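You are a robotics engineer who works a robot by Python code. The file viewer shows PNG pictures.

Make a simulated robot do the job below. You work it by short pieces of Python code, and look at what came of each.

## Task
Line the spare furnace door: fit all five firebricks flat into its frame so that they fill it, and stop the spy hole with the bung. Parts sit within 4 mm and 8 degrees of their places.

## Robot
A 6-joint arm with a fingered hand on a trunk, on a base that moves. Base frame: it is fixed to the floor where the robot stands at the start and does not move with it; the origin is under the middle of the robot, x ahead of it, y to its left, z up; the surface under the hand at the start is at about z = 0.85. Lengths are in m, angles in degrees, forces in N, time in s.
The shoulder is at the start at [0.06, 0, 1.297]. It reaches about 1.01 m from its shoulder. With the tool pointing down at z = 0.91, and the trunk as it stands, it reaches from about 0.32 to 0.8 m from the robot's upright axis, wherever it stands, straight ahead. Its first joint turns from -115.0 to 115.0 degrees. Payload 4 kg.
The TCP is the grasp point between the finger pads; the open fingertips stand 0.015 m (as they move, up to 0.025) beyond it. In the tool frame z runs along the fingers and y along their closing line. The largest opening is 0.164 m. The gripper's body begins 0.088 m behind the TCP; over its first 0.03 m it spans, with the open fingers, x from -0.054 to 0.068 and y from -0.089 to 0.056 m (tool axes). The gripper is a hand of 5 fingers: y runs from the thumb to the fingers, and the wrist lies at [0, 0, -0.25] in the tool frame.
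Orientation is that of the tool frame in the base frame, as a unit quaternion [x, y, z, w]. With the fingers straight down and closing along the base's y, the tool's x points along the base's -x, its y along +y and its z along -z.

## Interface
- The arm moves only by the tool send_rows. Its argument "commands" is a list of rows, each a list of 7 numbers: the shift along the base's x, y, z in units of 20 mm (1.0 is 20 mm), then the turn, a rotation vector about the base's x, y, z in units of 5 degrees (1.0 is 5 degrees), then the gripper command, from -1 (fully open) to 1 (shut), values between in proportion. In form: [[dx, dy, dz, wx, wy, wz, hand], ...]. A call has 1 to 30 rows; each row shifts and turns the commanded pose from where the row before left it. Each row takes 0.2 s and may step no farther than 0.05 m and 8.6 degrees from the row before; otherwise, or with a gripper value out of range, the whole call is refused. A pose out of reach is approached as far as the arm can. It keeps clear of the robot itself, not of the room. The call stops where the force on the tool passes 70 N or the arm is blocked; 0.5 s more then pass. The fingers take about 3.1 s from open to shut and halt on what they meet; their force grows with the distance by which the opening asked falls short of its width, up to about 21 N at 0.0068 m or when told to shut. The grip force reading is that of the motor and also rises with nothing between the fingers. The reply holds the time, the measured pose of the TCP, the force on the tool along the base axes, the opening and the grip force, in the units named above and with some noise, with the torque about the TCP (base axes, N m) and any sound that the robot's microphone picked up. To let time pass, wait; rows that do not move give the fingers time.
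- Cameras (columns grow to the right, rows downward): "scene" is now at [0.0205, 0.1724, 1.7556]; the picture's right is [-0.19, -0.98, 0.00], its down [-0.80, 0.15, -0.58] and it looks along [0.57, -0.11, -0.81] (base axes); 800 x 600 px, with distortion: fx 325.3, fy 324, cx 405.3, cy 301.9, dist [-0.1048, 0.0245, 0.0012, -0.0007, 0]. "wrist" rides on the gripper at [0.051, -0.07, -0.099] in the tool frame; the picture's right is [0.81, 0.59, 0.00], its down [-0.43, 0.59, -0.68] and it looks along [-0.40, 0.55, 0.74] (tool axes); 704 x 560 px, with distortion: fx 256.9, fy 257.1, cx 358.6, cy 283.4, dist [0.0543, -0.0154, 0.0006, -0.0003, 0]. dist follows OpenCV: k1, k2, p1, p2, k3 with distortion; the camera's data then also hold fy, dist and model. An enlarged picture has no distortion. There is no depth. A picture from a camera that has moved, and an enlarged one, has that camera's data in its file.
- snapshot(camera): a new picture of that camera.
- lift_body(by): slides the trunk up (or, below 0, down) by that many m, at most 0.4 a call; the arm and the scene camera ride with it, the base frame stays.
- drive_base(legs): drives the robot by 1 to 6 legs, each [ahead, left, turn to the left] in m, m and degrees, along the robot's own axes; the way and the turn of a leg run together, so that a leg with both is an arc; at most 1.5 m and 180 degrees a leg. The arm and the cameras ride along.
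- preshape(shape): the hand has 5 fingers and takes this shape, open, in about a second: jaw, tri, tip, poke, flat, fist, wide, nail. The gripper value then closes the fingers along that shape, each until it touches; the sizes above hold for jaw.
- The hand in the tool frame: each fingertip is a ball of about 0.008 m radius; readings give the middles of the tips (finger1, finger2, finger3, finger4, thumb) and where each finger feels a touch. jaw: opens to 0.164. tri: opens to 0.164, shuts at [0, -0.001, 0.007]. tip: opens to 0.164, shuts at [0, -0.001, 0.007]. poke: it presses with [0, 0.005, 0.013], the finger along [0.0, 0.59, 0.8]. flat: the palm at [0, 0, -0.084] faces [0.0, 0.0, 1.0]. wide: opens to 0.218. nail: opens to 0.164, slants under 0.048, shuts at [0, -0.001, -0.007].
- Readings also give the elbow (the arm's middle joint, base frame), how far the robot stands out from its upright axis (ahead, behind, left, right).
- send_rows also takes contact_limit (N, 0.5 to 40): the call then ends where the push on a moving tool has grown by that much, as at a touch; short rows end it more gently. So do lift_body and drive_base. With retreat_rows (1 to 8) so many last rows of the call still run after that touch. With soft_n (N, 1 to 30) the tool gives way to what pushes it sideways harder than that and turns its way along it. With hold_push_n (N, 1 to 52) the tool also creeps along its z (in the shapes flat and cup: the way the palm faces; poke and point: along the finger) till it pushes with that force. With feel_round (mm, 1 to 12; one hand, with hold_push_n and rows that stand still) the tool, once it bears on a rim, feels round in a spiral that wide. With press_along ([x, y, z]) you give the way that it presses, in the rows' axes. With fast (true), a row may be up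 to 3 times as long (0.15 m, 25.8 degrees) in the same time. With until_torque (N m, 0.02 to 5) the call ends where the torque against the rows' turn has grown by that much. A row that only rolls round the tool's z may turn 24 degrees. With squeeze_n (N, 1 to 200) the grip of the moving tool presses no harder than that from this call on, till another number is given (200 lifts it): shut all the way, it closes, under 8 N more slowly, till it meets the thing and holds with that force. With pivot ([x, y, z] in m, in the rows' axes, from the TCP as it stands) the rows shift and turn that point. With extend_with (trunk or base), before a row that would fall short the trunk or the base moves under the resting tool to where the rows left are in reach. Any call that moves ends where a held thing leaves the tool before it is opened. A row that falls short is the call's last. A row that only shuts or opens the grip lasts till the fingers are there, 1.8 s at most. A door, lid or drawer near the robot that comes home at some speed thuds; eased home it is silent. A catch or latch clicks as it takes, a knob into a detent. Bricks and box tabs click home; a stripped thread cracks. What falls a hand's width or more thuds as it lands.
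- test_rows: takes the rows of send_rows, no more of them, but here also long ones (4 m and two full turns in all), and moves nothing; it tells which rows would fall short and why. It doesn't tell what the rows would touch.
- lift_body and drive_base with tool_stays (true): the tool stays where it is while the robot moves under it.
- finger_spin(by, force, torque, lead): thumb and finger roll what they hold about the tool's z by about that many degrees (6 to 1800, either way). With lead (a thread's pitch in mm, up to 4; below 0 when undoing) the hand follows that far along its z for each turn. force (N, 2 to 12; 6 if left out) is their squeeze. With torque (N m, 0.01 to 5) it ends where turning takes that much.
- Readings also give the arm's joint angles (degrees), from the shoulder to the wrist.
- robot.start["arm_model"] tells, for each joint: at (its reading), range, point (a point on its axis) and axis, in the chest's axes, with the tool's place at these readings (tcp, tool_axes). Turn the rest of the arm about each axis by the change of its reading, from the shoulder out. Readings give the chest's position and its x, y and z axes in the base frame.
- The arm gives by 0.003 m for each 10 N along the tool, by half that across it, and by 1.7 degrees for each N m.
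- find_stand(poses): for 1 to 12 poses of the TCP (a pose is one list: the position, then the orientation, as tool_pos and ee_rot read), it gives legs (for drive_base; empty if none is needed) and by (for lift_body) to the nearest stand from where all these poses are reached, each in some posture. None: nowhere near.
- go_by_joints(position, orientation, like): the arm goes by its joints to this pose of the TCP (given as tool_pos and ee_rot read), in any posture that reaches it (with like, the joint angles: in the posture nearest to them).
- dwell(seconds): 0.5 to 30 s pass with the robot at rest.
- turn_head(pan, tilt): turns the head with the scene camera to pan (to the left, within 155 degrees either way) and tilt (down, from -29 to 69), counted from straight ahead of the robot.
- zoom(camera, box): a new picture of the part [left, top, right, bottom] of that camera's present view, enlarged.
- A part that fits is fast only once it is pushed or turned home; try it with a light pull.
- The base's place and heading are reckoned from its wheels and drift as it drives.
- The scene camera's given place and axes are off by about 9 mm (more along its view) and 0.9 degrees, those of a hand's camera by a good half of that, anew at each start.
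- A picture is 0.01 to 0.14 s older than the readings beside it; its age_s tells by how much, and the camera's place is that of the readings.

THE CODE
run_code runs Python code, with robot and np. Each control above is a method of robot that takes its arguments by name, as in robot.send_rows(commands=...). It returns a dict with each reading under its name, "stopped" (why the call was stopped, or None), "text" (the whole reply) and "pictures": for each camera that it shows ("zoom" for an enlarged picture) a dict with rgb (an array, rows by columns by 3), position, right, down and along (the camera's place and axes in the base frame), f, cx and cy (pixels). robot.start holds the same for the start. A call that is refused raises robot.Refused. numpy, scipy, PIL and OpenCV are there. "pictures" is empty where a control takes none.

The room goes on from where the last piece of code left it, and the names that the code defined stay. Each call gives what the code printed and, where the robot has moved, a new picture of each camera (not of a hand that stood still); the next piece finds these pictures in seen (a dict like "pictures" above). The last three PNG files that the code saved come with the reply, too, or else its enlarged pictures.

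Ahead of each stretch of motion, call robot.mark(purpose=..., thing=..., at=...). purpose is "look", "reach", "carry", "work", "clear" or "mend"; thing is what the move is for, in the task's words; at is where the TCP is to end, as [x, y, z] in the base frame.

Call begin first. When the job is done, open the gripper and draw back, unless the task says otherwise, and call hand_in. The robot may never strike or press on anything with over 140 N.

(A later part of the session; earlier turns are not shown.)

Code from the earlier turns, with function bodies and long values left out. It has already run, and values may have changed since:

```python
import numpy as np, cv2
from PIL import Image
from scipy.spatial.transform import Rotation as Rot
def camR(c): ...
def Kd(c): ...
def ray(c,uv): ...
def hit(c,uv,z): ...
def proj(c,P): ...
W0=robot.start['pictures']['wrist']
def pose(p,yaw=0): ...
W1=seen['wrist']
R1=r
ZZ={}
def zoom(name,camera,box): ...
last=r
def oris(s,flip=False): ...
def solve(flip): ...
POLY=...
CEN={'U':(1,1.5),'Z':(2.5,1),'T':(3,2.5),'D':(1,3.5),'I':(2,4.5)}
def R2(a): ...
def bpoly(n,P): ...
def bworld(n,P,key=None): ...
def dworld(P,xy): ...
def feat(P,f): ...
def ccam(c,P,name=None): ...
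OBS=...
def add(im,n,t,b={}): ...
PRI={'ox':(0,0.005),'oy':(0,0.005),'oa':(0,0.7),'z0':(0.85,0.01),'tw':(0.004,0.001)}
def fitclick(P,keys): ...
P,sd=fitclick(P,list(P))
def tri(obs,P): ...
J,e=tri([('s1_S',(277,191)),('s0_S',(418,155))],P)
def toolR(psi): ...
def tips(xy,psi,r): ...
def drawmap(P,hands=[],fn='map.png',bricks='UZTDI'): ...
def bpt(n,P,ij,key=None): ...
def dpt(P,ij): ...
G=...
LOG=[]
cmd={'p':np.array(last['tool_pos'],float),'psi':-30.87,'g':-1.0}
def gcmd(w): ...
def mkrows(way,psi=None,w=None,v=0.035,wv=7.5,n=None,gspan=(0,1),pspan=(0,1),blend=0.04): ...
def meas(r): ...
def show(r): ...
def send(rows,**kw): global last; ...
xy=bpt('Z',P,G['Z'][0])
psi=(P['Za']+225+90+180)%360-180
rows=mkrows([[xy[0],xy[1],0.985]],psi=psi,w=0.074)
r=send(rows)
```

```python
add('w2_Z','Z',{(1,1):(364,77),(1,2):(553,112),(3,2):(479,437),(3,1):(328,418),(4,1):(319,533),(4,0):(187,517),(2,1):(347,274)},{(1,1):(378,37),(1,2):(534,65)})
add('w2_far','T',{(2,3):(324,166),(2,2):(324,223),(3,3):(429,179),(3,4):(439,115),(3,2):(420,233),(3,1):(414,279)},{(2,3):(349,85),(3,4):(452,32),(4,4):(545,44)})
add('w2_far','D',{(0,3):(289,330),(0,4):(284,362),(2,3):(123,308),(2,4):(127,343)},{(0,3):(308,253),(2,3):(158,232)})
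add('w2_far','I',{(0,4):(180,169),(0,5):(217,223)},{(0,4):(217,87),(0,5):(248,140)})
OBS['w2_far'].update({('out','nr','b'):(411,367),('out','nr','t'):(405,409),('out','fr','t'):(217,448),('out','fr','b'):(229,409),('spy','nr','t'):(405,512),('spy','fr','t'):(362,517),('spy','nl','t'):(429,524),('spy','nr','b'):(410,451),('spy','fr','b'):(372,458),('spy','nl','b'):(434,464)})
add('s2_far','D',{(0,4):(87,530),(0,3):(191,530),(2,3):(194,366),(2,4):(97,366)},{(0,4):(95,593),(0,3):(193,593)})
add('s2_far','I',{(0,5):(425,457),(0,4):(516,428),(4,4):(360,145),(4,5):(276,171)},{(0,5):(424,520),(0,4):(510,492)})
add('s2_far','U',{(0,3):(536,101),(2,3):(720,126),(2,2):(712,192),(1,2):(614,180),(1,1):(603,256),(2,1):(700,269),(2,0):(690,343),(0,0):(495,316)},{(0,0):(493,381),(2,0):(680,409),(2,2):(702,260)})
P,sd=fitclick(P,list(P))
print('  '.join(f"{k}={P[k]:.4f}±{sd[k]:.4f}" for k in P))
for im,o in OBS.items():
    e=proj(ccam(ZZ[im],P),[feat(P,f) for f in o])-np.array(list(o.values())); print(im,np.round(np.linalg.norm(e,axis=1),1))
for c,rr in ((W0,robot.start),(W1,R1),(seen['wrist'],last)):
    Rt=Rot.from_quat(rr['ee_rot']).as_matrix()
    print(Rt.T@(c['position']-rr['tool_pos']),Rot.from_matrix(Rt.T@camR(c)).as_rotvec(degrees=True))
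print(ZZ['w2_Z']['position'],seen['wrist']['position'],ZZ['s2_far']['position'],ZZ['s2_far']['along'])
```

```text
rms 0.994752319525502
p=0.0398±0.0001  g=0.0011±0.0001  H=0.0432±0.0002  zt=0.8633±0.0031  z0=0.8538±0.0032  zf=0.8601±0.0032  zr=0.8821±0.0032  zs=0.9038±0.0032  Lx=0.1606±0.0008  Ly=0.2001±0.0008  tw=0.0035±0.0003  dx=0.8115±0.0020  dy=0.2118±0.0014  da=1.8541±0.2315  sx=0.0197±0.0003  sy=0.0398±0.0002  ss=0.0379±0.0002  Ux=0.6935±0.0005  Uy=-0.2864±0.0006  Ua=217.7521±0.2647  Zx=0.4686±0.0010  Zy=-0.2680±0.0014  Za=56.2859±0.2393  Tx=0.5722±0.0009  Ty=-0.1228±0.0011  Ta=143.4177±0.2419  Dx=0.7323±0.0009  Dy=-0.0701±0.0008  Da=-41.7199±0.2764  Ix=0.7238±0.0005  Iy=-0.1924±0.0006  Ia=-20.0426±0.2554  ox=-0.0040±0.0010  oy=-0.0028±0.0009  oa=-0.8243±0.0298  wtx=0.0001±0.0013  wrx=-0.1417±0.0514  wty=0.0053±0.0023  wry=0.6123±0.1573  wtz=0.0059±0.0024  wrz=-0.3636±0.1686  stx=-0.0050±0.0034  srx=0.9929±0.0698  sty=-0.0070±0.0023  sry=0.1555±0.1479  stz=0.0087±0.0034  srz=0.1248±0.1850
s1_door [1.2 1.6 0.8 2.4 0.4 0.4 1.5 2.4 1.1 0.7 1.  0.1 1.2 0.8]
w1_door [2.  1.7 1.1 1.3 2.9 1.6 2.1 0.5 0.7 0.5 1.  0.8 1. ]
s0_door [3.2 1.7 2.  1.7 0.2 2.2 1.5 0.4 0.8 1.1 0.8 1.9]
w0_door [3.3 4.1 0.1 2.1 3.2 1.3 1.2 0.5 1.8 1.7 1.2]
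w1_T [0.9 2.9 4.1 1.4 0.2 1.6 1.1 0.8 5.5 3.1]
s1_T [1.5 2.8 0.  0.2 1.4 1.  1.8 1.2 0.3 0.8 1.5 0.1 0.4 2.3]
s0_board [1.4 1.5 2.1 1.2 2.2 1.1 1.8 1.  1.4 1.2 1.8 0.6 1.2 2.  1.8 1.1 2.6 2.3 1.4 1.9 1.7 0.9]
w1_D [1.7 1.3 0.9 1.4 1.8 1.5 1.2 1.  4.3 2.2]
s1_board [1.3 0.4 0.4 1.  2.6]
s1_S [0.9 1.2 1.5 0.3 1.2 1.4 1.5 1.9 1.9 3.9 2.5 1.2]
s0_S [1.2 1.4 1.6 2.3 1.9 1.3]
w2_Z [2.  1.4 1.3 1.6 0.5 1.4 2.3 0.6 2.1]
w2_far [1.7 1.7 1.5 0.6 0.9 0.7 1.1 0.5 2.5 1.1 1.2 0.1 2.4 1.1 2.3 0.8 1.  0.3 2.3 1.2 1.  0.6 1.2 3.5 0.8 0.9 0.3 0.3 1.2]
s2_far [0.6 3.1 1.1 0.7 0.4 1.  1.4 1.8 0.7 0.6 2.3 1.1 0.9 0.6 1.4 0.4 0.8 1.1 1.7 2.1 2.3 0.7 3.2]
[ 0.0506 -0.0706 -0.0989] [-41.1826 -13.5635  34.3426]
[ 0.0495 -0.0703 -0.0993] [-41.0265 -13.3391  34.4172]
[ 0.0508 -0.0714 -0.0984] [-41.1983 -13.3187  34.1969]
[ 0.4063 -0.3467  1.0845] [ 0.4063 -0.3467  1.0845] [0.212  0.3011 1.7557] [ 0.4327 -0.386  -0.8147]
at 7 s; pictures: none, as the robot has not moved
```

```python
from scipy.ndimage import map_coordinates, gaussian_filter
CELLS={'U':[(0,0,1,3),(0,0,2,1),(0,2,2,3)],'Z':[(2,0,4,1),(1,1,3,2),(2,0,3,2)],'T':[(3,1,4,4),(2,2,4,3)],'D':[(0,3,2,4)],'I':[(0,4,4,5)]}
RB=0.001
# an image's 'objs' maps brick -> pose key.  key 'Z' on the tray, 'Zd' in the door, 'Zh' in the hand (6 dof, in the tool frame derived from the camera)
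MOUNT_t=np.array([0.0505,-0.0705,-0.099]);MOUNT_R=Rot.from_rotvec([-41.14,-13.41,34.32],degrees=True).as_matrix()
def toolof(c):
    R=camR(c)@MOUNT_R.T; return R,np.array(c['position'])-R@MOUNT_t
def noise(P,c):
    k=c.get('pid')
    if k is None or k+'nx' not in P: return np.eye(3),np.zeros(3)
    Q=Rot.from_rotvec(np.radians([P[k+'na'],P[k+'nb'],P[k+'nc']])).as_matrix();o=np.array(c['position'])
    return Q,o-Q@o+[P[k+'nx'],P[k+'ny'],P[k+'nz']]
def ccam2(c,P):
    d=ccam(c,P);Q,t=noise(P,c)
    d['position']=Q@d['position']+t
    for k in ('right','down','along'): d[k]=Q@d[k]
    return d
def Rz(a): return Rot.from_euler('z',a,degrees=True).as_matrix()
def opose(P,key,c):
    if key=='door': return Rz(P['da']),np.array([P['dx'],P['dy'],0])
    if len(key)>1 and key[1]=='h':
        R,t=toolof(c);Q,q=noise(P,c);R=Q@R;t=Q@t+q
        Rl=Rot.from_quat([0,1,0,0]).as_matrix()@Rot.from_rotvec(np.radians([P[key+'u'],P[key+'v'],0])).as_matrix()@Rz(P[key+'a'])
        return R@Rl,t+R@[P[key+'x'],P[key+'y'],P[key+'z']]
    z=P['zt'] if len(key)==1 else P['zf']
    return Rz(P[key+'a']),np.array([P[key+'x'],P[key+'y'],z+P['H']])     # origin on the top face
def prism(v,z0,z1,rb,tag,inner=False,bottom=True):
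    E=[];n=len(v);up=np.array([0,0,1.])
    d=np.roll(v,-1,0)-v;d=d/np.linalg.norm(d,axis=1,keepdims=True);N=np.c_[d[:,1],-d[:,0],np.zeros(n)]*(-1 if inner else 1)
    for k in range(n):
        a,b=v[k],v[(k+1)%n]
        E.append((np.r_[a,z1],np.r_[b,z1],N[k],up,rb,tag+'t'))
        if bottom: E.append((np.r_[a,z0],np.r_[b,z0],N[k],-up,rb,tag+'b'))
        if (d[k-1][0]*d[k][1]-d[k-1][1]*d[k][0]>0)!=inner: E.append((np.r_[a,z0],np.r_[a,z1],N[k-1],N[k],rb,tag+'v'))
    return E
SQ=np.array([[-1,-1],[1,-1],[1,1],[-1,1.]])
def oedges(P,key):
    if key=='door':
        return prism(SQ*[P['Lx']/2+P['tw'],P['Ly']/2+P['tw']],P['z0'],P['zr'],0.0003,'o')+prism(SQ*[P['Lx']/2,P['Ly']/2],P['zf'],P['zr'],0.0003,'i',inner=True)+prism(SQ*P['ss']/2+[P['sx'],P['sy']],P['zf'],P['zs'],0.0002,'s')
    return prism(bpoly(key[0],P),-P['H'],0,RB,'b')
def oboxes(P,key):
    if key=='door':
        a,b,t=P['Lx']/2,P['Ly']/2,P['tw'];s=P['ss']/2
        return [([-a-t,-b-t,P['z0']],[-a,b+t,P['zr']]),([a,-b-t,P['z0']],[a+t,b+t,P['zr']]),([-a-t,-b-t,P['z0']],[a+t,-b,P['zr']]),([-a-t,b,P['z0']],[a+t,b+t,P['zr']]),([P['sx']-s,P['sy']-s,P['zf']],[P['sx']+s,P['sy']+s,P['zs']]),([-a-t,-b-t,P['z0']],[a+t,b+t,P['zf']])]
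    n=key[0];return [(np.r_[(np.array(c[:2])-CEN[n])*P['p']+P['g'],-P['H']],np.r_[(np.array(c[2:])-CEN[n])*P['p']-P['g'],0]) for c in CELLS[n]]
def wedge(e,R,t,o):
    a,b,n1,n2,rb,tag=e;a=R@a+t;b=R@b+t;n1=R@n1;n2=R@n2
    v=o-(a+b)/2;f1=v@n1>0;f2=v@n2>0;nn=n1+n2
    if f1!=f2:
        m=np.cross(b-a,v);m/=np.linalg.norm(m);m*=np.sign(m@nn)
    else: m=nn/np.sqrt(2)
    s=rb*(m-nn);return a+s,b+s,int(f1)+int(f2),nn
def fingermask(rgb):
    f=gaussian_filter(rgb.astype(float),(1.5,1.5,0));r,g,b=f[...,0],f[...,1],f[...,2]
    teal=(g>r*1.25+3)&(b>r*1.1)
    return cv2.dilate(teal.astype(np.uint8),np.ones((9,9),np.uint8))>0
def findedges(name,P,rng=5,only=None):
    c0=ZZ[name];c=ccam2(c0,P);o=c['position'];img=gaussian_filter(c0['rgb'].astype(float),(0.7,0.7,0));h,w=img.shape[:2]
    bad=fingermask(c0['rgb'])
    for poly in c0.get('mask',[]): 
        m=np.zeros((h,w),np.uint8);cv2.fillPoly(m,[np.array(poly,np.int32)],1);bad|=m>0
    keys=c0['objs'];poses={k:opose(P,k,c0) for k in keys};out=[]
    for k in keys:
        if only and k not in only: continue
        if k in c0.get('skip',()): continue
        R,t=poses[k]
        for ei,e in enumerate(oedges(P,k)):
            a,b,nf,nn=wedge(e,R,t,o)
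            if nf==0: continue
            if (a-o)@c['along']<0.02 or (b-o)@c['along']<0.02: continue
            pa,pb=proj(c,[a,b]);L=np.linalg.norm(pb-pa);L3=np.linalg.norm(b-a)
            if L<20: continue
            m=0.0025/L3;ts=np.linspace(m,1-m,int(min(L/3,400)));X=a+ts[:,None]*(b-a);U=proj(c,X)
            ok=(U[:,0]>8)&(U[:,0]<w-9)&(U[:,1]>8)&(U[:,1]<h-9)
            if ok.sum()<6: continue
            X=X[ok];U=U[ok];ok=~bad[U[:,1].round().astype(int),U[:,0].round().astype(int)]
            Xo=X+nn*0.0011
            if e[5] in('ib','sb'): Xo=X+(R@e[2]+[0,0,1])*0.0011
            elif e[5][1]=='b' and not(len(k)>1 and k[1]=='h'): Xo=X+(R@e[2]+[0,0,1])*0.0011
            for k2 in keys:
                R_,t_=poses[k2];A=(Xo-t_)@R_;D=(o-t_)@R_-A
                for lo,hi in oboxes(P,k2):
                    with np.errstate(divide='ignore',invalid='ignore'):
                        pad=0.0006 if k2!=k else -0.0001
                        t1=(np.array(lo)-pad-A)/D;t2=(np.array(hi)+pad-A)/D
                    tn=np.minimum(t1,t2).max(1);tf=np.maximum(t1,t2).min(1);ok&=~((tn<tf)&(tf>0)&(tn<1))
            if ok.sum()<6: continue
            U=U[ok];d=(pb-pa)/L;nrm=np.array([-d[1],d[0]]);s=np.arange(-rng-1.5,rng+1.51,0.5)
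            Q=U[:,None,:]+s[None,:,None]*nrm
            V=np.stack([map_coordinates(img[...,ch],[Q[...,1],Q[...,0]],order=1,mode='nearest') for ch in range(3)],-1)
            from scipy.ndimage import uniform_filter1d
            V=uniform_filter1d(V,3,axis=0)
            Gd=np.linalg.norm(V[:,2:]-V[:,:-2],axis=2);s2=s[1:-1];j=Gd[:,1:-1].argmax(1)+1;ii=np.arange(len(U))
            g0,g1,g2=Gd[ii,j-1],Gd[ii,j],Gd[ii,j+1];off=s2[j]+0.25*(g0-g2)/np.minimum(g0-2*g1+g2,-1e-6).clip(max=-1e-6)
            good=(g1>4)&(np.abs(off)<rng)&(g1>=g0)&(g1>=g2)
            if good.sum()<6: continue
            u=(U-pa)@d;ug,og=u[good],off[good];best=None;rs=np.random.RandomState(0)
            for it in range(40):
                i1,i2=rs.choice(len(ug),2,replace=False)
                if abs(ug[i1]-ug[i2])<8: continue
                sl=(og[i2]-og[i1])/(ug[i2]-ug[i1])
                if abs(sl)>0.04+rng*0.004: continue
                inl=np.abs(og-og[i1]-sl*(ug-ug[i1]))<0.6
                if best is None or inl.sum()>best.sum(): best=inl
            if best is None or best.sum()<max(7,0.4*len(U)): continue
            pf=np.polyfit(ug[best],og[best],1);um=ug[best].mean();us=ug[best].std()
            uu=np.array([um-us,um+us]);pts=pa+uu[:,None]*d+np.polyval(pf,uu)[:,None]*nrm
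            mm=c['f']/max(((a+b)/2-o)@c['along'],0.05)/1000     # px per mm
            tag=e[5];base=0.10 if (nf==1 and tag[1]!='b') else 0.28
            if tag[0] in 'ois' and tag[1]=='t': base=0.12
            if tag[1]=='b': base=0.35
            sig=np.hypot(base*mm,0.25+1.2/np.sqrt(best.sum()))
            out.append((k,ei,pts,sig,tag))
    return out
EDG={}
def eres(name,P):
    c0=ZZ[name];c=ccam2(c0,P);o=c['position'];cache={};A=[];
    if not EDG[name]: return np.zeros(0)
    for k,ei,pts,sig,tag in EDG[name]:
        if k not in cache: cache[k]=(opose(P,k,c0),oedges(P,k))
        (R,t),E=cache[k];a,b,_,_=wedge(E[ei],R,t,o);A+=[a,b]
    X=(np.array(A)-o)@camR(c);U=(X[:,:2]/X[:,2:]*c['f']+[c['cx'],c['cy']]).reshape(-1,2,2)
    d=U[:,1]-U[:,0];d/=np.linalg.norm(d,axis=1,keepdims=True);nr=np.c_[-d[:,1],d[:,0]]
    pts=np.array([e[2] for e in EDG[name]]);sg=np.array([e[3] for e in EDG[name]])
    return (np.einsum('nkj,nj->nk',pts-U[:,:1],nr)/sg[:,None]).ravel()
class Track(dict):
    def __getitem__(s,k): s.used.add(k); return dict.__getitem__(s,k)
def fitedges(P,keys,names,iters=4,verbose=True):
    P=dict(P);keys=[k for k in keys];idx={k:i for i,k in enumerate(keys)}
    dep={}
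    for n in names:
        T=Track(P);T.used=set();eres(n,T);dep[n]=[k for k in keys if k in T.used]
    for it in range(iters):
        Hh=np.zeros((len(keys),)*2);gv=np.zeros(len(keys));allr=[]
        for n in names:
            r0=eres(n,P)
            if not len(r0) or not dep[n]: continue
            Jm=np.zeros((len(r0),len(dep[n])))
            for i,k in enumerate(dep[n]):
                Q=dict(P);Q[k]+=1e-6;Jm[:,i]=(eres(n,Q)-r0)/1e-6
            wt=1/(1+(r0/(2.0 if it else 5))**2);ix=[idx[k] for k in dep[n]]
            Hh[np.ix_(ix,ix)]+=Jm.T@(Jm*wt[:,None]);gv[ix]+=Jm.T@(wt*r0);allr.append(r0)
        for k in keys:
            m,s=PRI.get(k,(P[k],10.));Hh[idx[k],idx[k]]+=1/s**2;gv[idx[k]]+=(P[k]-m)/s**2
        dx=-np.linalg.solve(Hh,gv)
        for k in keys: P[k]+=dx[idx[k]]
    allr=np.concatenate(allr)
    if verbose: print('n',len(allr),'median |r|',np.median(np.abs(allr)).round(2),'>3:',(np.abs(allr)>3).sum())
    return P,dict(zip(keys,np.sqrt(np.diag(np.linalg.inv(Hh)))))
def overlay(name,P,fn=None):
    c0=ZZ[name];c=ccam2(c0,P);im=c0['rgb'][...,::-1].copy();o=c['position']
    for k in c0['objs']:
        R,t=opose(P,k,c0)
        for e in oedges(P,k):
            a,b,nf,_=wedge(e,R,t,o)
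            if nf and (a-o)@c['along']>0.02 and (b-o)@c['along']>0.02:
                U=np.clip(proj(c,[a,b])*16,-1e6,1e6).round().astype(int);cv2.line(im,tuple(map(int,U[0])),tuple(map(int,U[1])),(255,80,0),1,cv2.LINE_AA,4)
    if name in EDG:
        rr=eres(name,P).reshape(-1,2)
        for e,r_ in zip(EDG[name],rr):
            for p_,q in zip(e[2],r_): cv2.circle(im,tuple(map(int,p_.round())),2,(0,255,0) if abs(q)<2.5 else (0,0,255),-1)
    cv2.imwrite(fn or 'ov_'+name+'.png',im)
def pp(P,sd,keys=None):
    ang=lambda k:k[-1] in 'auvbc' and k not in('tw',) or k[1:2]=='r' and len(k)==3
    print('  '.join((f"{k}={P[k]:.2f}±{sd[k]:.2f}" if ang(k) else f"{k}={P[k]*1000:.1f}±{sd[k]*1000:.1f}") for k in (keys or sd) if k in sd))
def newpose(pid,s=0.0003,a=0.04):
    for k in 'xyz': P[pid+'n'+k]=0.;PRI[pid+'n'+k]=(0,s)
    for k in 'abc': P[pid+'n'+k]=0.;PRI[pid+'n'+k]=(0,a)
USE=['s0_door','s0_board','s0_S','w0_door','s1_door','s1_S','s1_T','w1_door','w1_T','w1_D','s2_door','s2_far','s2_T','w2_Z','w2_far','w2_door']
for n in USE:
    ZZ[n]['objs']=['door','U','Z','T','D','I'];ZZ[n]['pid']=n[:2]
    newpose(n[:2])
import time;t0=time.time()
for rng in (5,3):
    for n in USE: EDG[n]=findedges(n,P,rng)
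    P,sd=fitedges(P,list(P),USE,3)
pp(P,sd);print(time.time()-t0)
for n in ('w1_door','s2_door','w2_Z'): overlay(n,P)
```

```text
n 836 median |r| 0.63 >3: 61
n 836 median |r| 0.54 >3: 28
p=40.2±0.1  g=0.7±0.0  H=44.1±0.2  zt=860.5±3.2  z0=850.7±3.3  zf=856.5±3.2  zr=880.0±3.2  zs=901.8±3.2  Lx=162.5±0.6  Ly=203.2±0.7  tw=3.5±0.1  dx=812.5±2.0  dy=216.5±1.7  da=1.77±0.23  sx=20.0±0.1  sy=40.2±0.1  ss=38.7±0.1  Ux=693.3±0.7  Uy=-285.7±0.8  Ua=217.56±0.23  Zx=466.1±1.2  Zy=-267.5±1.4  Za=56.26±0.23  Tx=570.6±1.1  Ty=-121.3±1.2  Ta=143.36±0.23  Dx=732.0±1.0  Dy=-68.1±0.9  Da=-41.60±0.25  Ix=723.6±0.7  Iy=-191.4±0.7  Ia=-20.09±0.23  ox=-2.6±1.1  oy=0.8±1.0  oa=-0.84±0.04  wtx=2.6±1.5  wrx=-0.16±0.04  wty=4.2±2.4  wry=0.69±0.16  wtz=5.3±2.4  wrz=-0.23±0.17  stx=-2.8±3.3  srx=0.90±0.04  sty=-5.8±2.3  sry=0.03±0.14  stz=0.3±3.8  srz=0.16±0.18  s0nx=-0.2±0.3  s0ny=-0.3±0.3  s0nz=0.2±0.3  s0na=-0.02±0.03  s0nb=0.00±0.03  s0nc=-0.06±0.03  w0nx=0.1±0.3  w0ny=0.3±0.3  w0nz=-0.0±0.3  w0na=0.02±0.03  w0nb=-0.01±0.03  w0nc=0.01±0.04  s1nx=0.2±0.3  s1ny=0.0±0.3  s1nz=-0.1±0.2  s1na=0.01±0.03  s1nb=-0.00±0.03  s1nc=0.02±0.03  w1nx=-0.2±0.3  w1ny=-0.2±0.3  w1nz=0.1±0.3  w1na=0.02±0.03  w1nb=-0.02±0.03  w1nc=0.01±0.03  s2nx=0.1±0.3  s2ny=0.2±0.3  s2nz=-0.1±0.2  s2na=0.00±0.03  s2nb=-0.01±0.03  s2nc=0.04±0.03  w2nx=-0.1±0.3  w2ny=0.0±0.3  w2nz=-0.1±0.3  w2na=-0.05±0.03  w2nb=0.01±0.03  w2nc=-0.02±0.03
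12.410018682479858
at 7 s; pictures: ov_w1_door.png, ov_s2_door.png, ov_w2_Z.png
```

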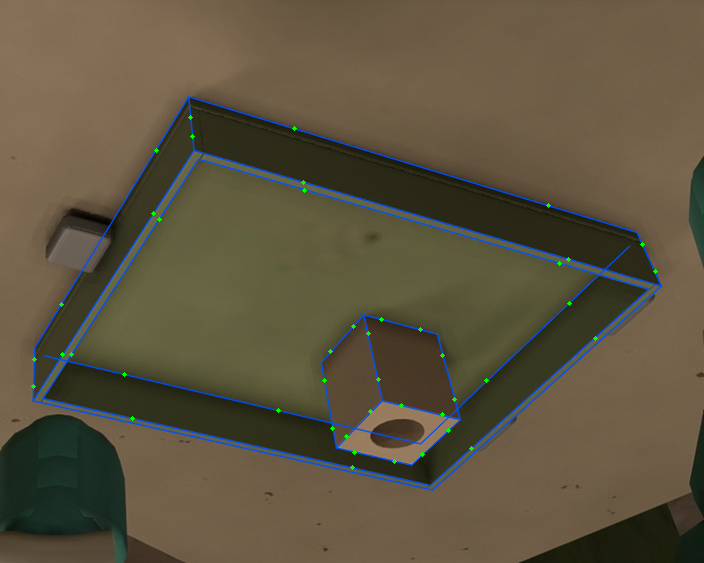

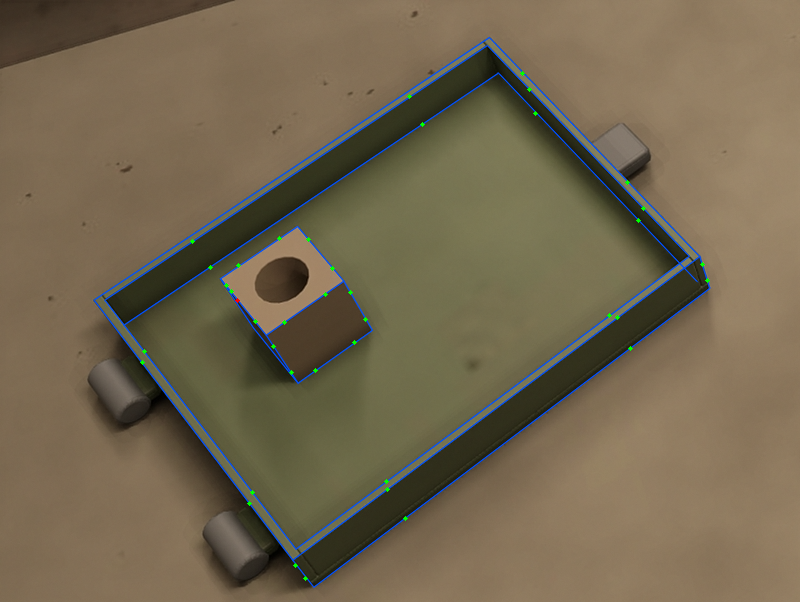

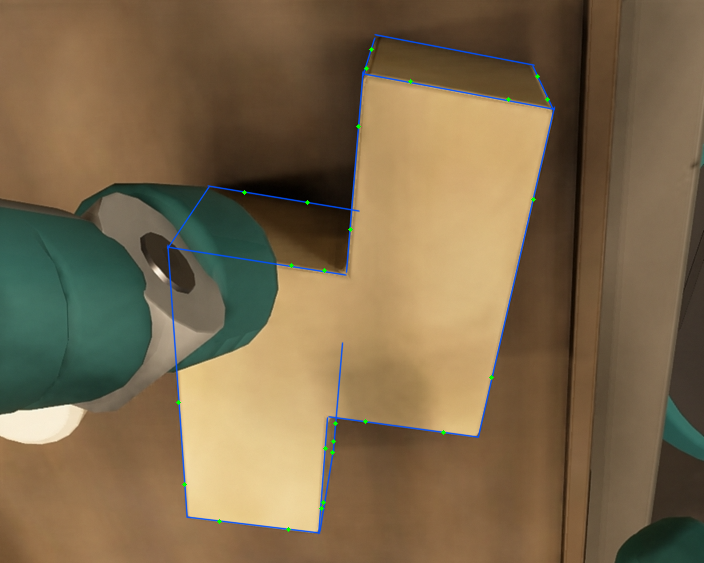

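```python
J,e=tri([('s1_S',(277,191)),('s0_S',(418,155))],P);print(J,e)
def tcpnow(r):
    c=r['pictures'].get('wrist') if r.get('pictures') else None
    return c
print(last['pictures'].keys())
Rt,tt=toolof(ZZ['w2_Z']);print(tt,cmd)
cmd['p']=(tt+np.array(last['tool_pos']))/2
xy=bpt('Z',P,G['Z'][0]);psi=(P['Za']+225+90+180)%360-180;print(xy,psi,np.linalg.norm(tips(xy,psi,0.045)-J[:2],axis=1))
r=send(mkrows([[xy[0],xy[1],0.925]],psi=psi,v=0.025))
zoom('w3_Z','wrist',[215,90,505,400]);zoom('s3_Z','scene',[455,265,535,345])
drawmap(P,[(xy,psi,0.045)])
for k in ('w3_Z','s3_Z'): Image.fromarray(ZZ[k]['rgb']).save(k+'.png')
print(toolof(ZZ['w3_Z'])[1],r['fingertips'])
```

```text
[ 0.5441 -0.2884  0.9093] [array([-0.4,  2.2]), array([ 1.2, -1.6])]
dict_keys([])
[ 0.4428 -0.2681  0.9855] {'p': array([ 0.4446, -0.2662,  0.985 ]), 'psi': np.float64(10.668885741054186), 'g': 0.09756097560975618}
[ 0.4506 -0.2625] 11.26011600625668 [0.0867 0.1386 0.1002 0.1998 0.0272 0.1402]
t 7.9 stop None pos [ 0.4486 -0.263   0.9252] err mm [-2.  -0.5  0.2] psi 11.14 cmd 11.26 tilt [-0.11 -0.01] F [-0.1, 0.9, -0.7] M [-0.02, 0.0, 0.0] w 0.0744 gf 0.1
[ 0.4493 -0.2616  0.9259] [[0.1112, -0.0362, -0.0083], [0.027, 0.036, 0.005], [-0.0271, 0.0373, 0.0067], [-0.1122, -0.0375, -0.0109], [-0.0003, -0.0438, 0.0054]]
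at 8 s; pictures: scene, wrist, map.png, w3_Z.png, s3_Z.png
```

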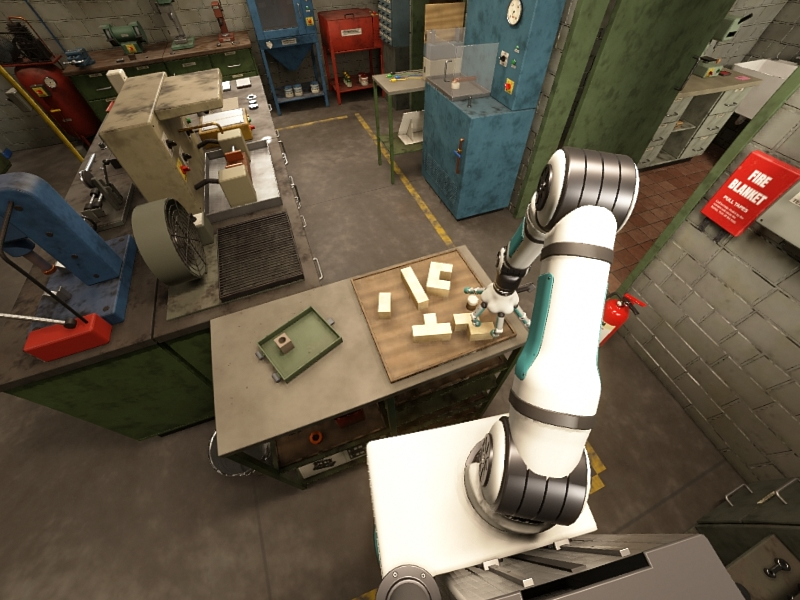

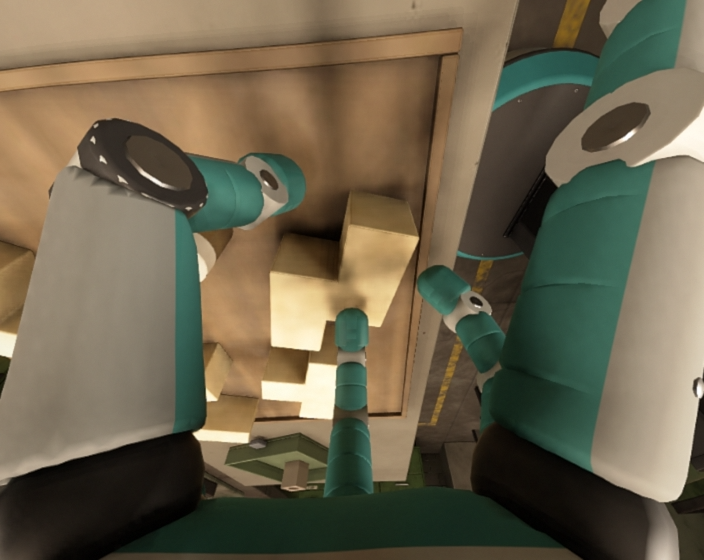

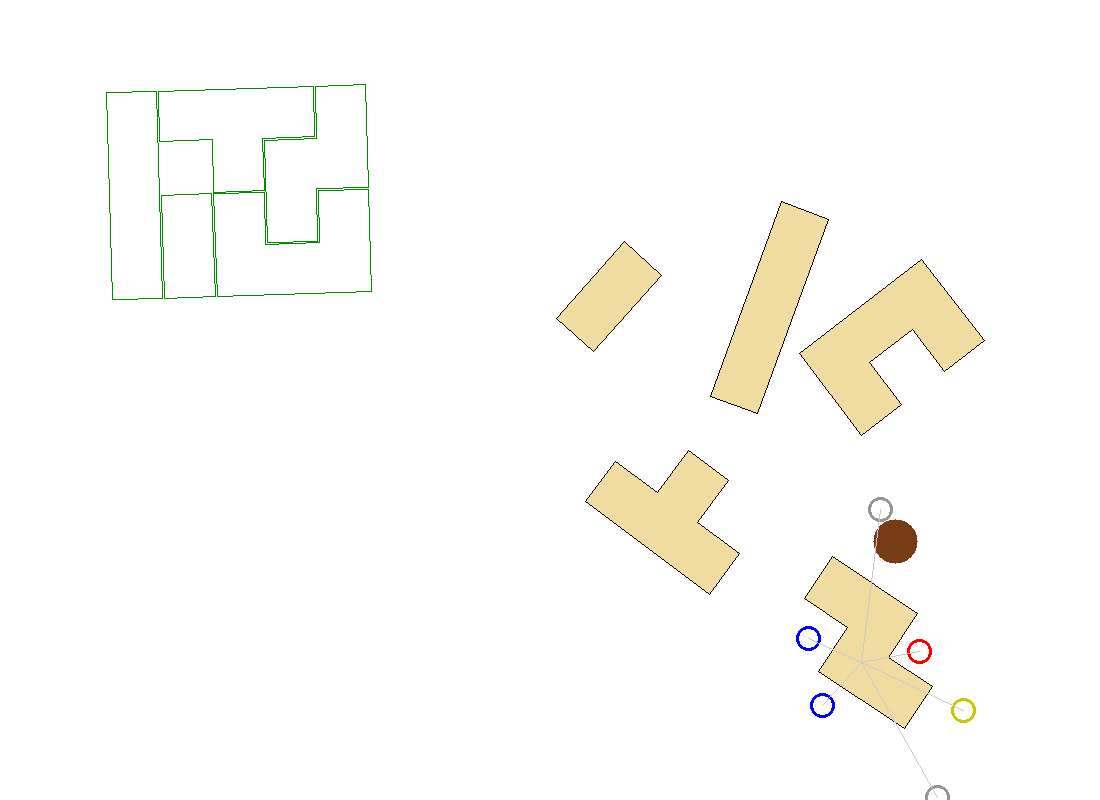

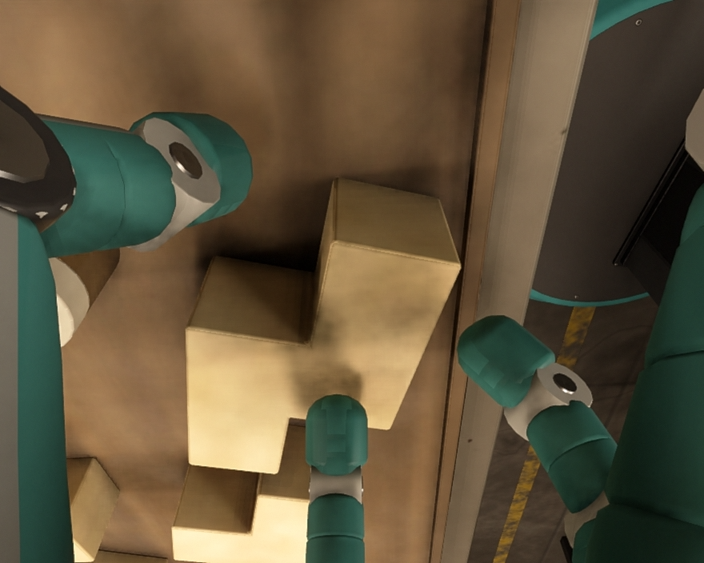

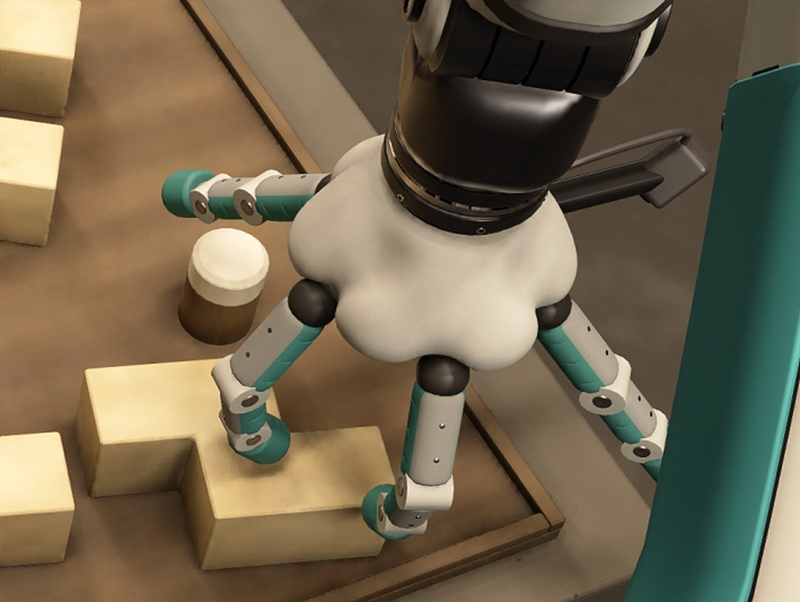

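```python
def reg(names,objs,pid):
    for n in names:
        ZZ[n]['objs']=list(objs);ZZ[n]['pid']=pid
        if n not in USE: USE.append(n)
    newpose(pid,0.0005,0.05)
for k in PRI:
    if k[2:] in('nx','ny','nz'): PRI[k]=(0,0.0005)
    if k[2:] in('na','nb','nc'): PRI[k]=(0,0.05)
ALL=['door','U','Z','T','D','I']
reg(['w3_Z'],ALL,'w3');reg(['s3_Z'],ALL,'s3')
for rng in (6,3):
    for n in ('w3_Z','s3_Z'): EDG[n]=findedges(n,P,rng)
    P,sd=fitedges(P,list(P),USE,3)
pp(P,sd,[k for k in sd if k[2:3]!='n' or k[:2] in('w3','w2')])
def tipsover(name,r,fn):
    c=ccam2(ZZ[name],P);im=ZZ[name]['rgb'][...,::-1].copy()
    Rt=Rot.from_quat(r['ee_rot']).as_matrix();X=np.array(r['fingertips'])@Rt.T+r['tool_pos']
    if ZZ[name]['cam']=='wrist':
        Rt,tt=toolof(ZZ[name]);Q,q=noise(P,ZZ[name]);X=(np.array(r['fingertips'])@Rt.T+tt)@Q.T+q
    sph=np.random.RandomState(0).randn(600,3);sph/=np.linalg.norm(sph,axis=1,keepdims=True)
    for x in X:
        U=proj(c,x+0.008*sph).astype(np.float32)
        if np.abs(U).max()<3000: cv2.polylines(im,[cv2.convexHull(U).round().astype(np.int32)],True,(0,0,255),1)
    cv2.imwrite(fn,im)
tipsover('w3_Z',r,'t1.png');tipsover('s3_Z',r,'t2.png');tipsover('s1_T',R1,'t3.png')
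```

```text
n 888 median |r| 0.51 >3: 28
n 886 median |r| 0.51 >3: 26
p=40.0±0.1  g=0.7±0.0  H=43.9±0.2  zt=862.3±3.2  z0=852.5±3.2  zf=858.4±3.2  zr=881.8±3.2  zs=903.5±3.2  Lx=161.8±0.6  Ly=202.4±0.7  tw=3.5±0.1  dx=811.9±2.1  dy=214.7±1.9  da=1.75±0.23  sx=19.9±0.1  sy=40.1±0.1  ss=38.5±0.1  Ux=693.1±0.9  Uy=-285.5±1.0  Ua=217.53±0.23  Zx=466.7±1.4  Zy=-267.4±1.5  Za=56.26±0.23  Tx=570.9±1.2  Ty=-121.7±1.3  Ta=143.35±0.23  Dx=731.7±1.2  Dy=-68.8±1.1  Da=-41.62±0.26  Ix=723.3±0.9  Iy=-191.6±1.0  Ia=-20.09±0.23  ox=-2.6±1.1  oy=-0.2±1.1  oa=-0.84±0.05  wtx=1.8±1.6  wrx=-0.17±0.04  wty=4.8±2.4  wry=0.68±0.16  wtz=5.5±2.4  wrz=-0.22±0.17  stx=-2.5±3.3  srx=0.89±0.05  sty=-7.3±2.3  sry=0.03±0.14  stz=3.3±3.9  srz=0.18±0.19  w2nx=-0.1±0.4  w2ny=0.3±0.4  w2nz=0.4±0.3  w2na=-0.05±0.04  w2nb=0.01±0.04  w2nc=-0.01±0.03  w3nx=-0.1±0.4  w3ny=-0.2±0.4  w3nz=-0.6±0.4  w3na=-0.01±0.05  w3nb=0.01±0.05  w3nc=0.01±0.05
at 8 s; pictures: t1.png, t2.png, t3.png
```

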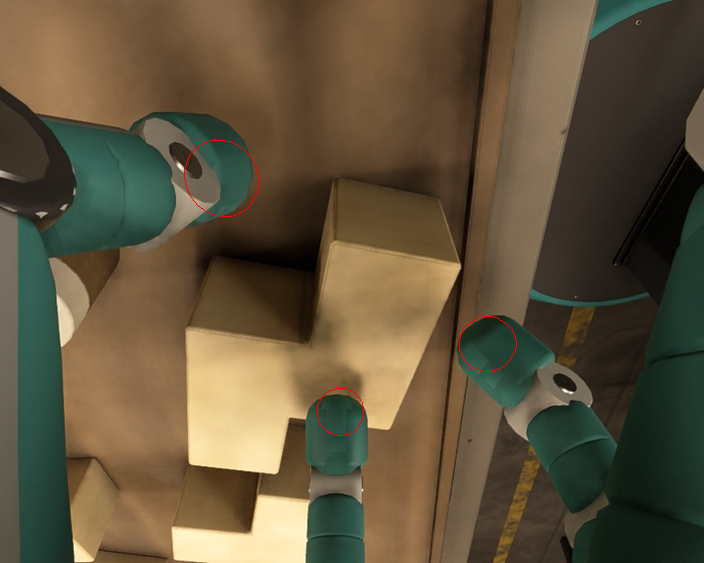

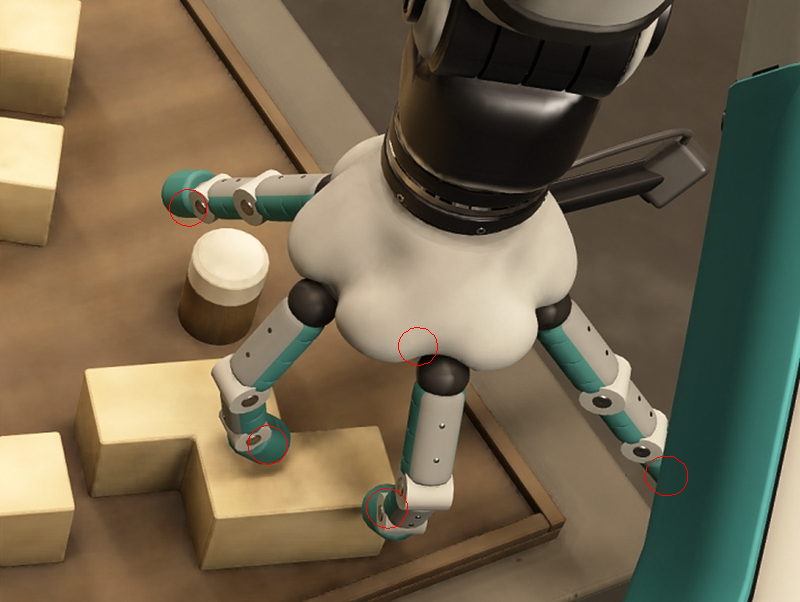

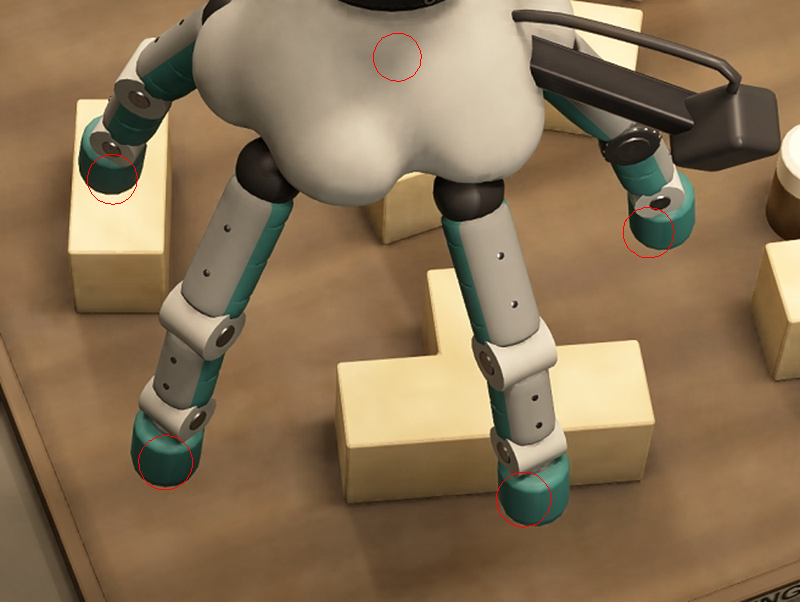

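```python
def resync(name=None):
    p,psi,_=meas(last)
    if name: p=(p+toolof(ZZ[name])[1])/2
    cmd['p']=p
resync('w3_Z')
xy=bpt('Z',P,G['Z'][0]);print(xy)
r=send(mkrows([[xy[0],xy[1],0.902]],psi=13.8,v=0.008),contact_limit=6)
if not r['stopped']:
    r=send([[0,0,0,0,0,0,1.0]])
    print(r['text'])
```

```text
[ 0.4513 -0.2624]
t 9.1 stop stopped in row 3: the force on the tool changed by as much as was asked; the commanded pose now lies on the row's line, as far along as the tool got pos [ 0.4499 -0.262   0.9192] err mm [-1.4  0.4 17.2] psi 12.4 cmd 13.8 tilt [0.2  0.25] F [0.4, 0.3, 3.1] M [0.1, 0.0, 0.04] w 0.0742 gf 0.1
clock: 9.1
tool_pos: [0.4499, -0.262, 0.9192]
ee_rot: [-0.108, 0.994, 0.002, 0.002]
ft_force: [0.4, 0.3, 3.1]
ft_torque: [0.1, 0.0, 0.04]
grip_width: 0.0742
grasp_force: 0.1
shape: tri
fingertips: [[0.1112, -0.0362, -0.0083], [0.027, 0.036, 0.005], [-0.0266, 0.0366, 0.0069], [-0.1122, -0.0375, -0.0109], [-0.0003, -0.0438, 0.0054]]
touch: [-, -, [-0.0266, 0.036, 0.0154], -, -]
joint angles: [22.8, 45.6, 0.0, 108.1, 0.5, 26.5, -156.7]
elbow: [0.3233, -0.0898, 1.5157]
joints allow a turn about the tool's z of: [330.0, -10.0]
trunk travel left (down, up): [-0.825, 0.165]
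robot x, y, heading: [0.1067, 0.1671, -30.9]
stands out: [0.637, 0.324, 0.308, 0.317]
chest position: [0.1079, 0.1648, 1.2974]
chest axes: [[0.8576, -0.5144, -0.0014], [0.5144, 0.8576, -0.0001], [0.0013, -0.0006, 1.0]]
head pan, tilt: [-10.8, 54.5]
stopped in row 3: the force on the tool changed by as much as was asked; the commanded pose now lies on the row's line, as far along as the tool got
at 9 s; pictures: scene, wrist
```

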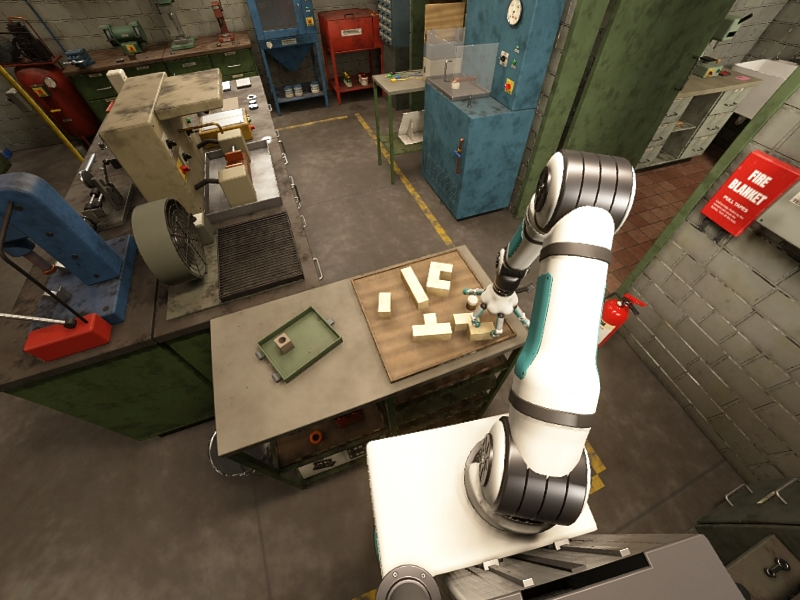

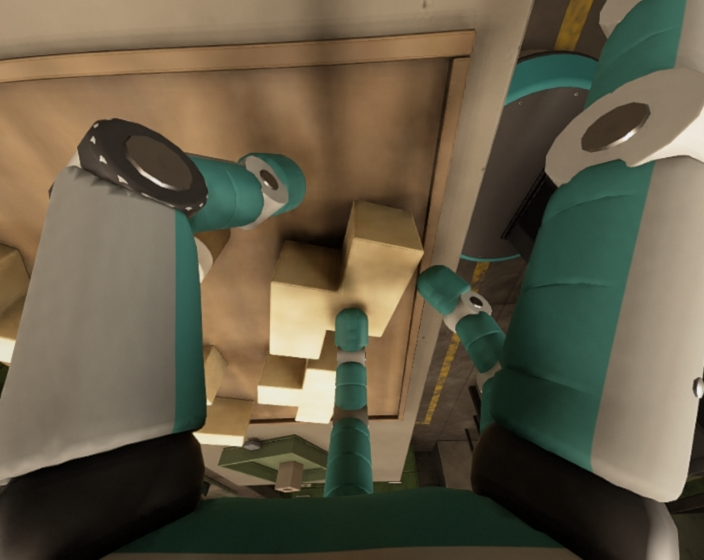

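```python
def opose(P,key,c):
    if key=='door' or key[:4]=='door':
        s=key[4:];return Rz(P['d'+s+'a']),np.array([P['d'+s+'x'],P['d'+s+'y'],0])
    if len(key)>1 and key[1]=='h':
        R,t=toolof(c);Q,q=noise(P,c);R=Q@R;t=Q@t+q
        Rl=Rot.from_quat([0,1,0,0]).as_matrix()@Rot.from_rotvec(np.radians([P[key+'u'],P[key+'v'],0])).as_matrix()@Rz(P[key+'a'])
        return R@Rl,t+R@[P[key+'x'],P[key+'y'],P[key+'z']]
    z=P['zf'] if key[1:2]=='d' else P['zt']
    return Rz(P[key+'a']),np.array([P[key+'x'],P[key+'y'],z+P['H']])
zoom('w4_Z','wrist',[215,150,475,430]);zoom('s4_Z','scene',[400,275,510,355]);zoom('s4_far','scene',[368,250,462,320]);zoom('s4_door','scene',[245,300,355,385])
# first guess from the earlier close view
X=hit(ccam2(ZZ['w3_Z'],P),[(333,241),(461,266),(390,430),(290,419),(278,473),(189,463),(187,327),(311,343)],P['zt']+P['H'])[:,:2]
L=bpoly('Z',P)[[POLY['Z'].index(k) for k in [(1,1),(1,2),(3,2),(3,1),(4,1),(4,0),(2,0),(2,1)]]]
def rigid2(L,X):
    a=L-L.mean(0);b=X-X.mean(0);th=np.degrees(np.arctan2((a[:,0]*b[:,1]-a[:,1]*b[:,0]).sum(),(a*b).sum()));t=X.mean(0)-R2(th)@L.mean(0)
    return t[0],t[1],th,np.abs(L@R2(th).T+t-X).max()
P['Z1x'],P['Z1y'],P['Z1a'],e=rigid2(L,X);print(P['Z1x'],P['Z1y'],P['Z1a'],e)
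OB=['door','U','Z1','T','D','I']
for n in ('w3_Z','s3_Z'): ZZ[n]['objs']=OB
reg(['w4_Z'],OB,'w4');reg(['s4_Z','s4_far','s4_door'],OB,'s4')
PRI['zt']=(0.860,0.0007)
for rng in (7,3):
    for n in ('w3_Z','s3_Z','w4_Z','s4_Z','s4_far','s4_door'): EDG[n]=findedges(n,P,rng)
    P,sd=fitedges(P,list(P),USE,3)
pp(P,sd,[k for k in sd if k[2:3]!='n' or k[:2] in('w3','w2','w4')])
for n in ('w4_Z','s4_Z','s4_far'): overlay(n,P)
```

```text
0.4816062578307333 -0.2264584040023478 53.57257859418763 0.0009825373014251126
n 1172 median |r| 0.55 >3: 42
n 1202 median |r| 0.52 >3: 30
p=40.0±0.1  g=0.7±0.0  H=43.7±0.1  zt=860.2±0.7  z0=850.3±0.7  zf=856.0±0.7  zr=879.5±0.7  zs=901.1±0.7  Lx=161.7±0.5  Ly=202.1±0.6  tw=3.5±0.0  dx=812.6±2.0  dy=213.5±1.5  da=1.75±0.23  sx=19.9±0.1  sy=40.0±0.1  ss=38.5±0.1  Ux=694.0±0.8  Uy=-286.2±0.8  Ua=217.54±0.23  Zx=467.8±1.1  Zy=-268.2±1.5  Za=56.25±0.23  Tx=571.9±1.1  Ty=-122.7±1.2  Ta=143.36±0.23  Dx=732.4±1.1  Dy=-69.8±0.9  Da=-41.55±0.25  Ix=724.1±0.8  Iy=-192.4±0.8  Ia=-20.11±0.23  ox=-3.2±1.1  oy=-0.8±0.9  oa=-0.84±0.05  wtx=0.5±1.4  wrx=-0.15±0.03  wty=3.6±1.2  wry=0.66±0.16  wtz=7.9±1.4  wrz=-0.21±0.17  stx=-2.6±3.2  srx=0.86±0.04  sty=-7.6±1.0  sry=0.03±0.14  stz=7.1±3.2  srz=0.15±0.19  w2nx=-0.4±0.3  w2ny=-0.4±0.3  w2nz=0.6±0.3  w2na=-0.05±0.03  w2nb=0.00±0.04  w2nc=0.01±0.03  w3nx=0.3±0.3  w3ny=1.4±0.3  w3nz=-0.6±0.3  w3na=-0.02±0.05  w3nb=0.06±0.04  w3nc=-0.15±0.04  Z1x=483.9±1.1  Z1y=-225.2±1.4  Z1a=53.57±0.24  w4nx=0.0±0.3  w4ny=-0.8±0.3  w4nz=-0.4±0.3  w4na=-0.00±0.04  w4nb=-0.04±0.04  w4nc=0.10±0.04
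at 9 s; pictures: ov_w4_Z.png, ov_s4_Z.png, ov_s4_far.png
```

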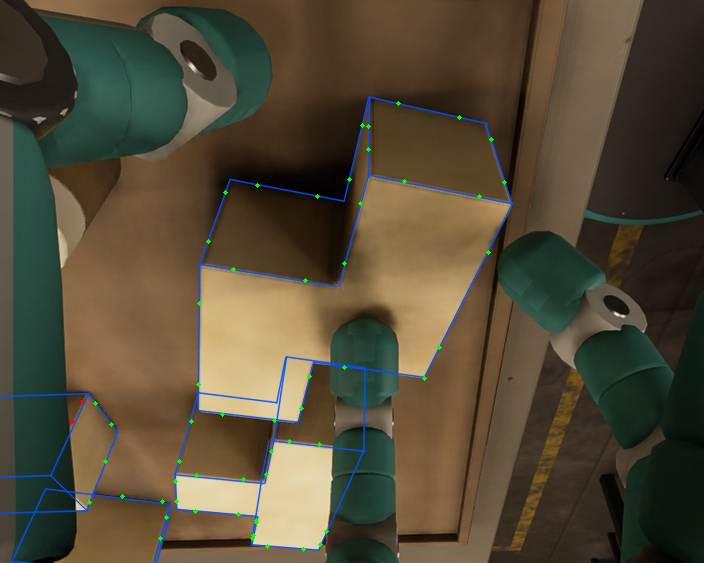

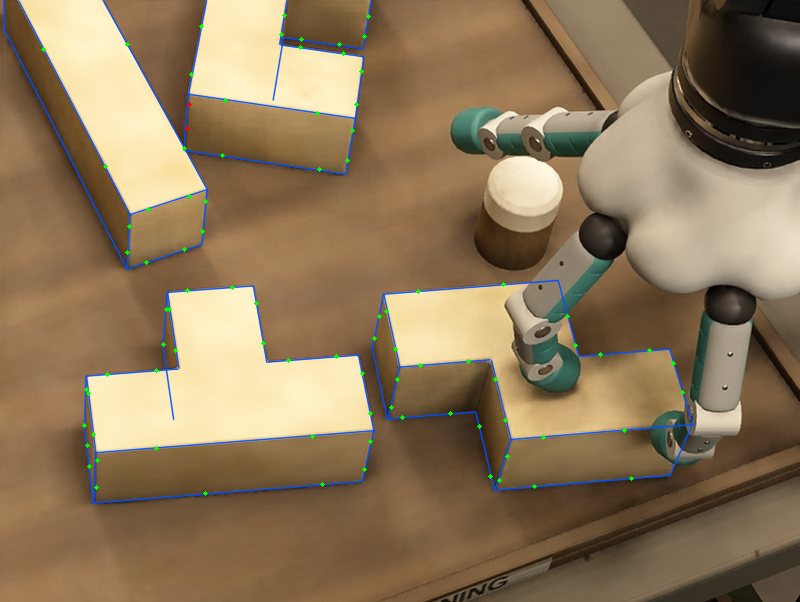

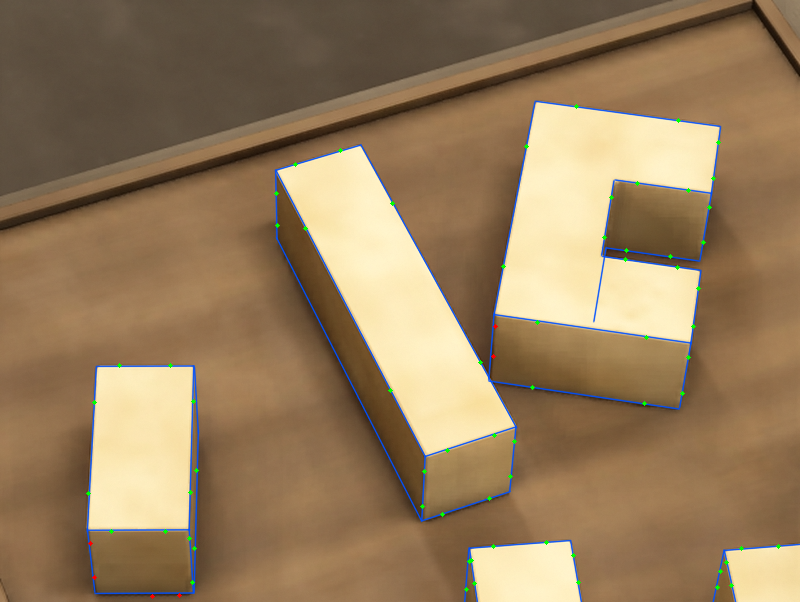

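```python
for k in PRI:
    if k[2:] in('nx','ny','nz'): PRI[k]=(0,0.0007)
    if k[2:] in('na','nb','nc'): PRI[k]=(0,0.09)
def reg(names,objs,pid):
    for n in names:
        ZZ[n]['objs']=list(objs);ZZ[n]['pid']=pid
        if n not in USE: USE.append(n)
    newpose(pid,0.0007,0.09)
P,sd=fitedges(P,list(P),USE,3)
xy=bpt('Z',P,G['Z'][0],'Z1');psi=(P['Z1a']+225+90+180)%360-180;print(xy,psi)
Q=dict(P,Zx=P['Z1x'],Zy=P['Z1y'],Za=P['Z1a']);drawmap(Q,[(xy,psi,0.045)])
robot.mark(purpose='mend',thing='Z-shaped firebrick',at=[float(xy[0]),float(xy[1]),0.901])
p0=cmd['p'].copy()
r=send(mkrows([[p0[0],p0[1],0.934],[xy[0],xy[1],0.934],[xy[0],xy[1],0.922]],psi=psi,v=0.018,blend=0.01))
zoom('w5_Z','wrist',[215,110,475,400])
ZZ['w5_Z']['objs']=OB;overlay('w5_Z',P)
```

```text
n 1202 median |r| 0.51 >3: 28
[ 0.4679 -0.2196] 8.547217237296536
t 10.5 stop None pos [ 0.4673 -0.2206  0.9206] err mm [-0.6 -1.  -1.4] psi 8.6 cmd 8.55 tilt [ 0.01 -0.11] F [0.2, -0.6, 0.8] M [0.0, 0.03, 0.0] w 0.0738 gf 0.1
at 11 s; pictures: scene, wrist, map.png, ov_w5_Z.png
```

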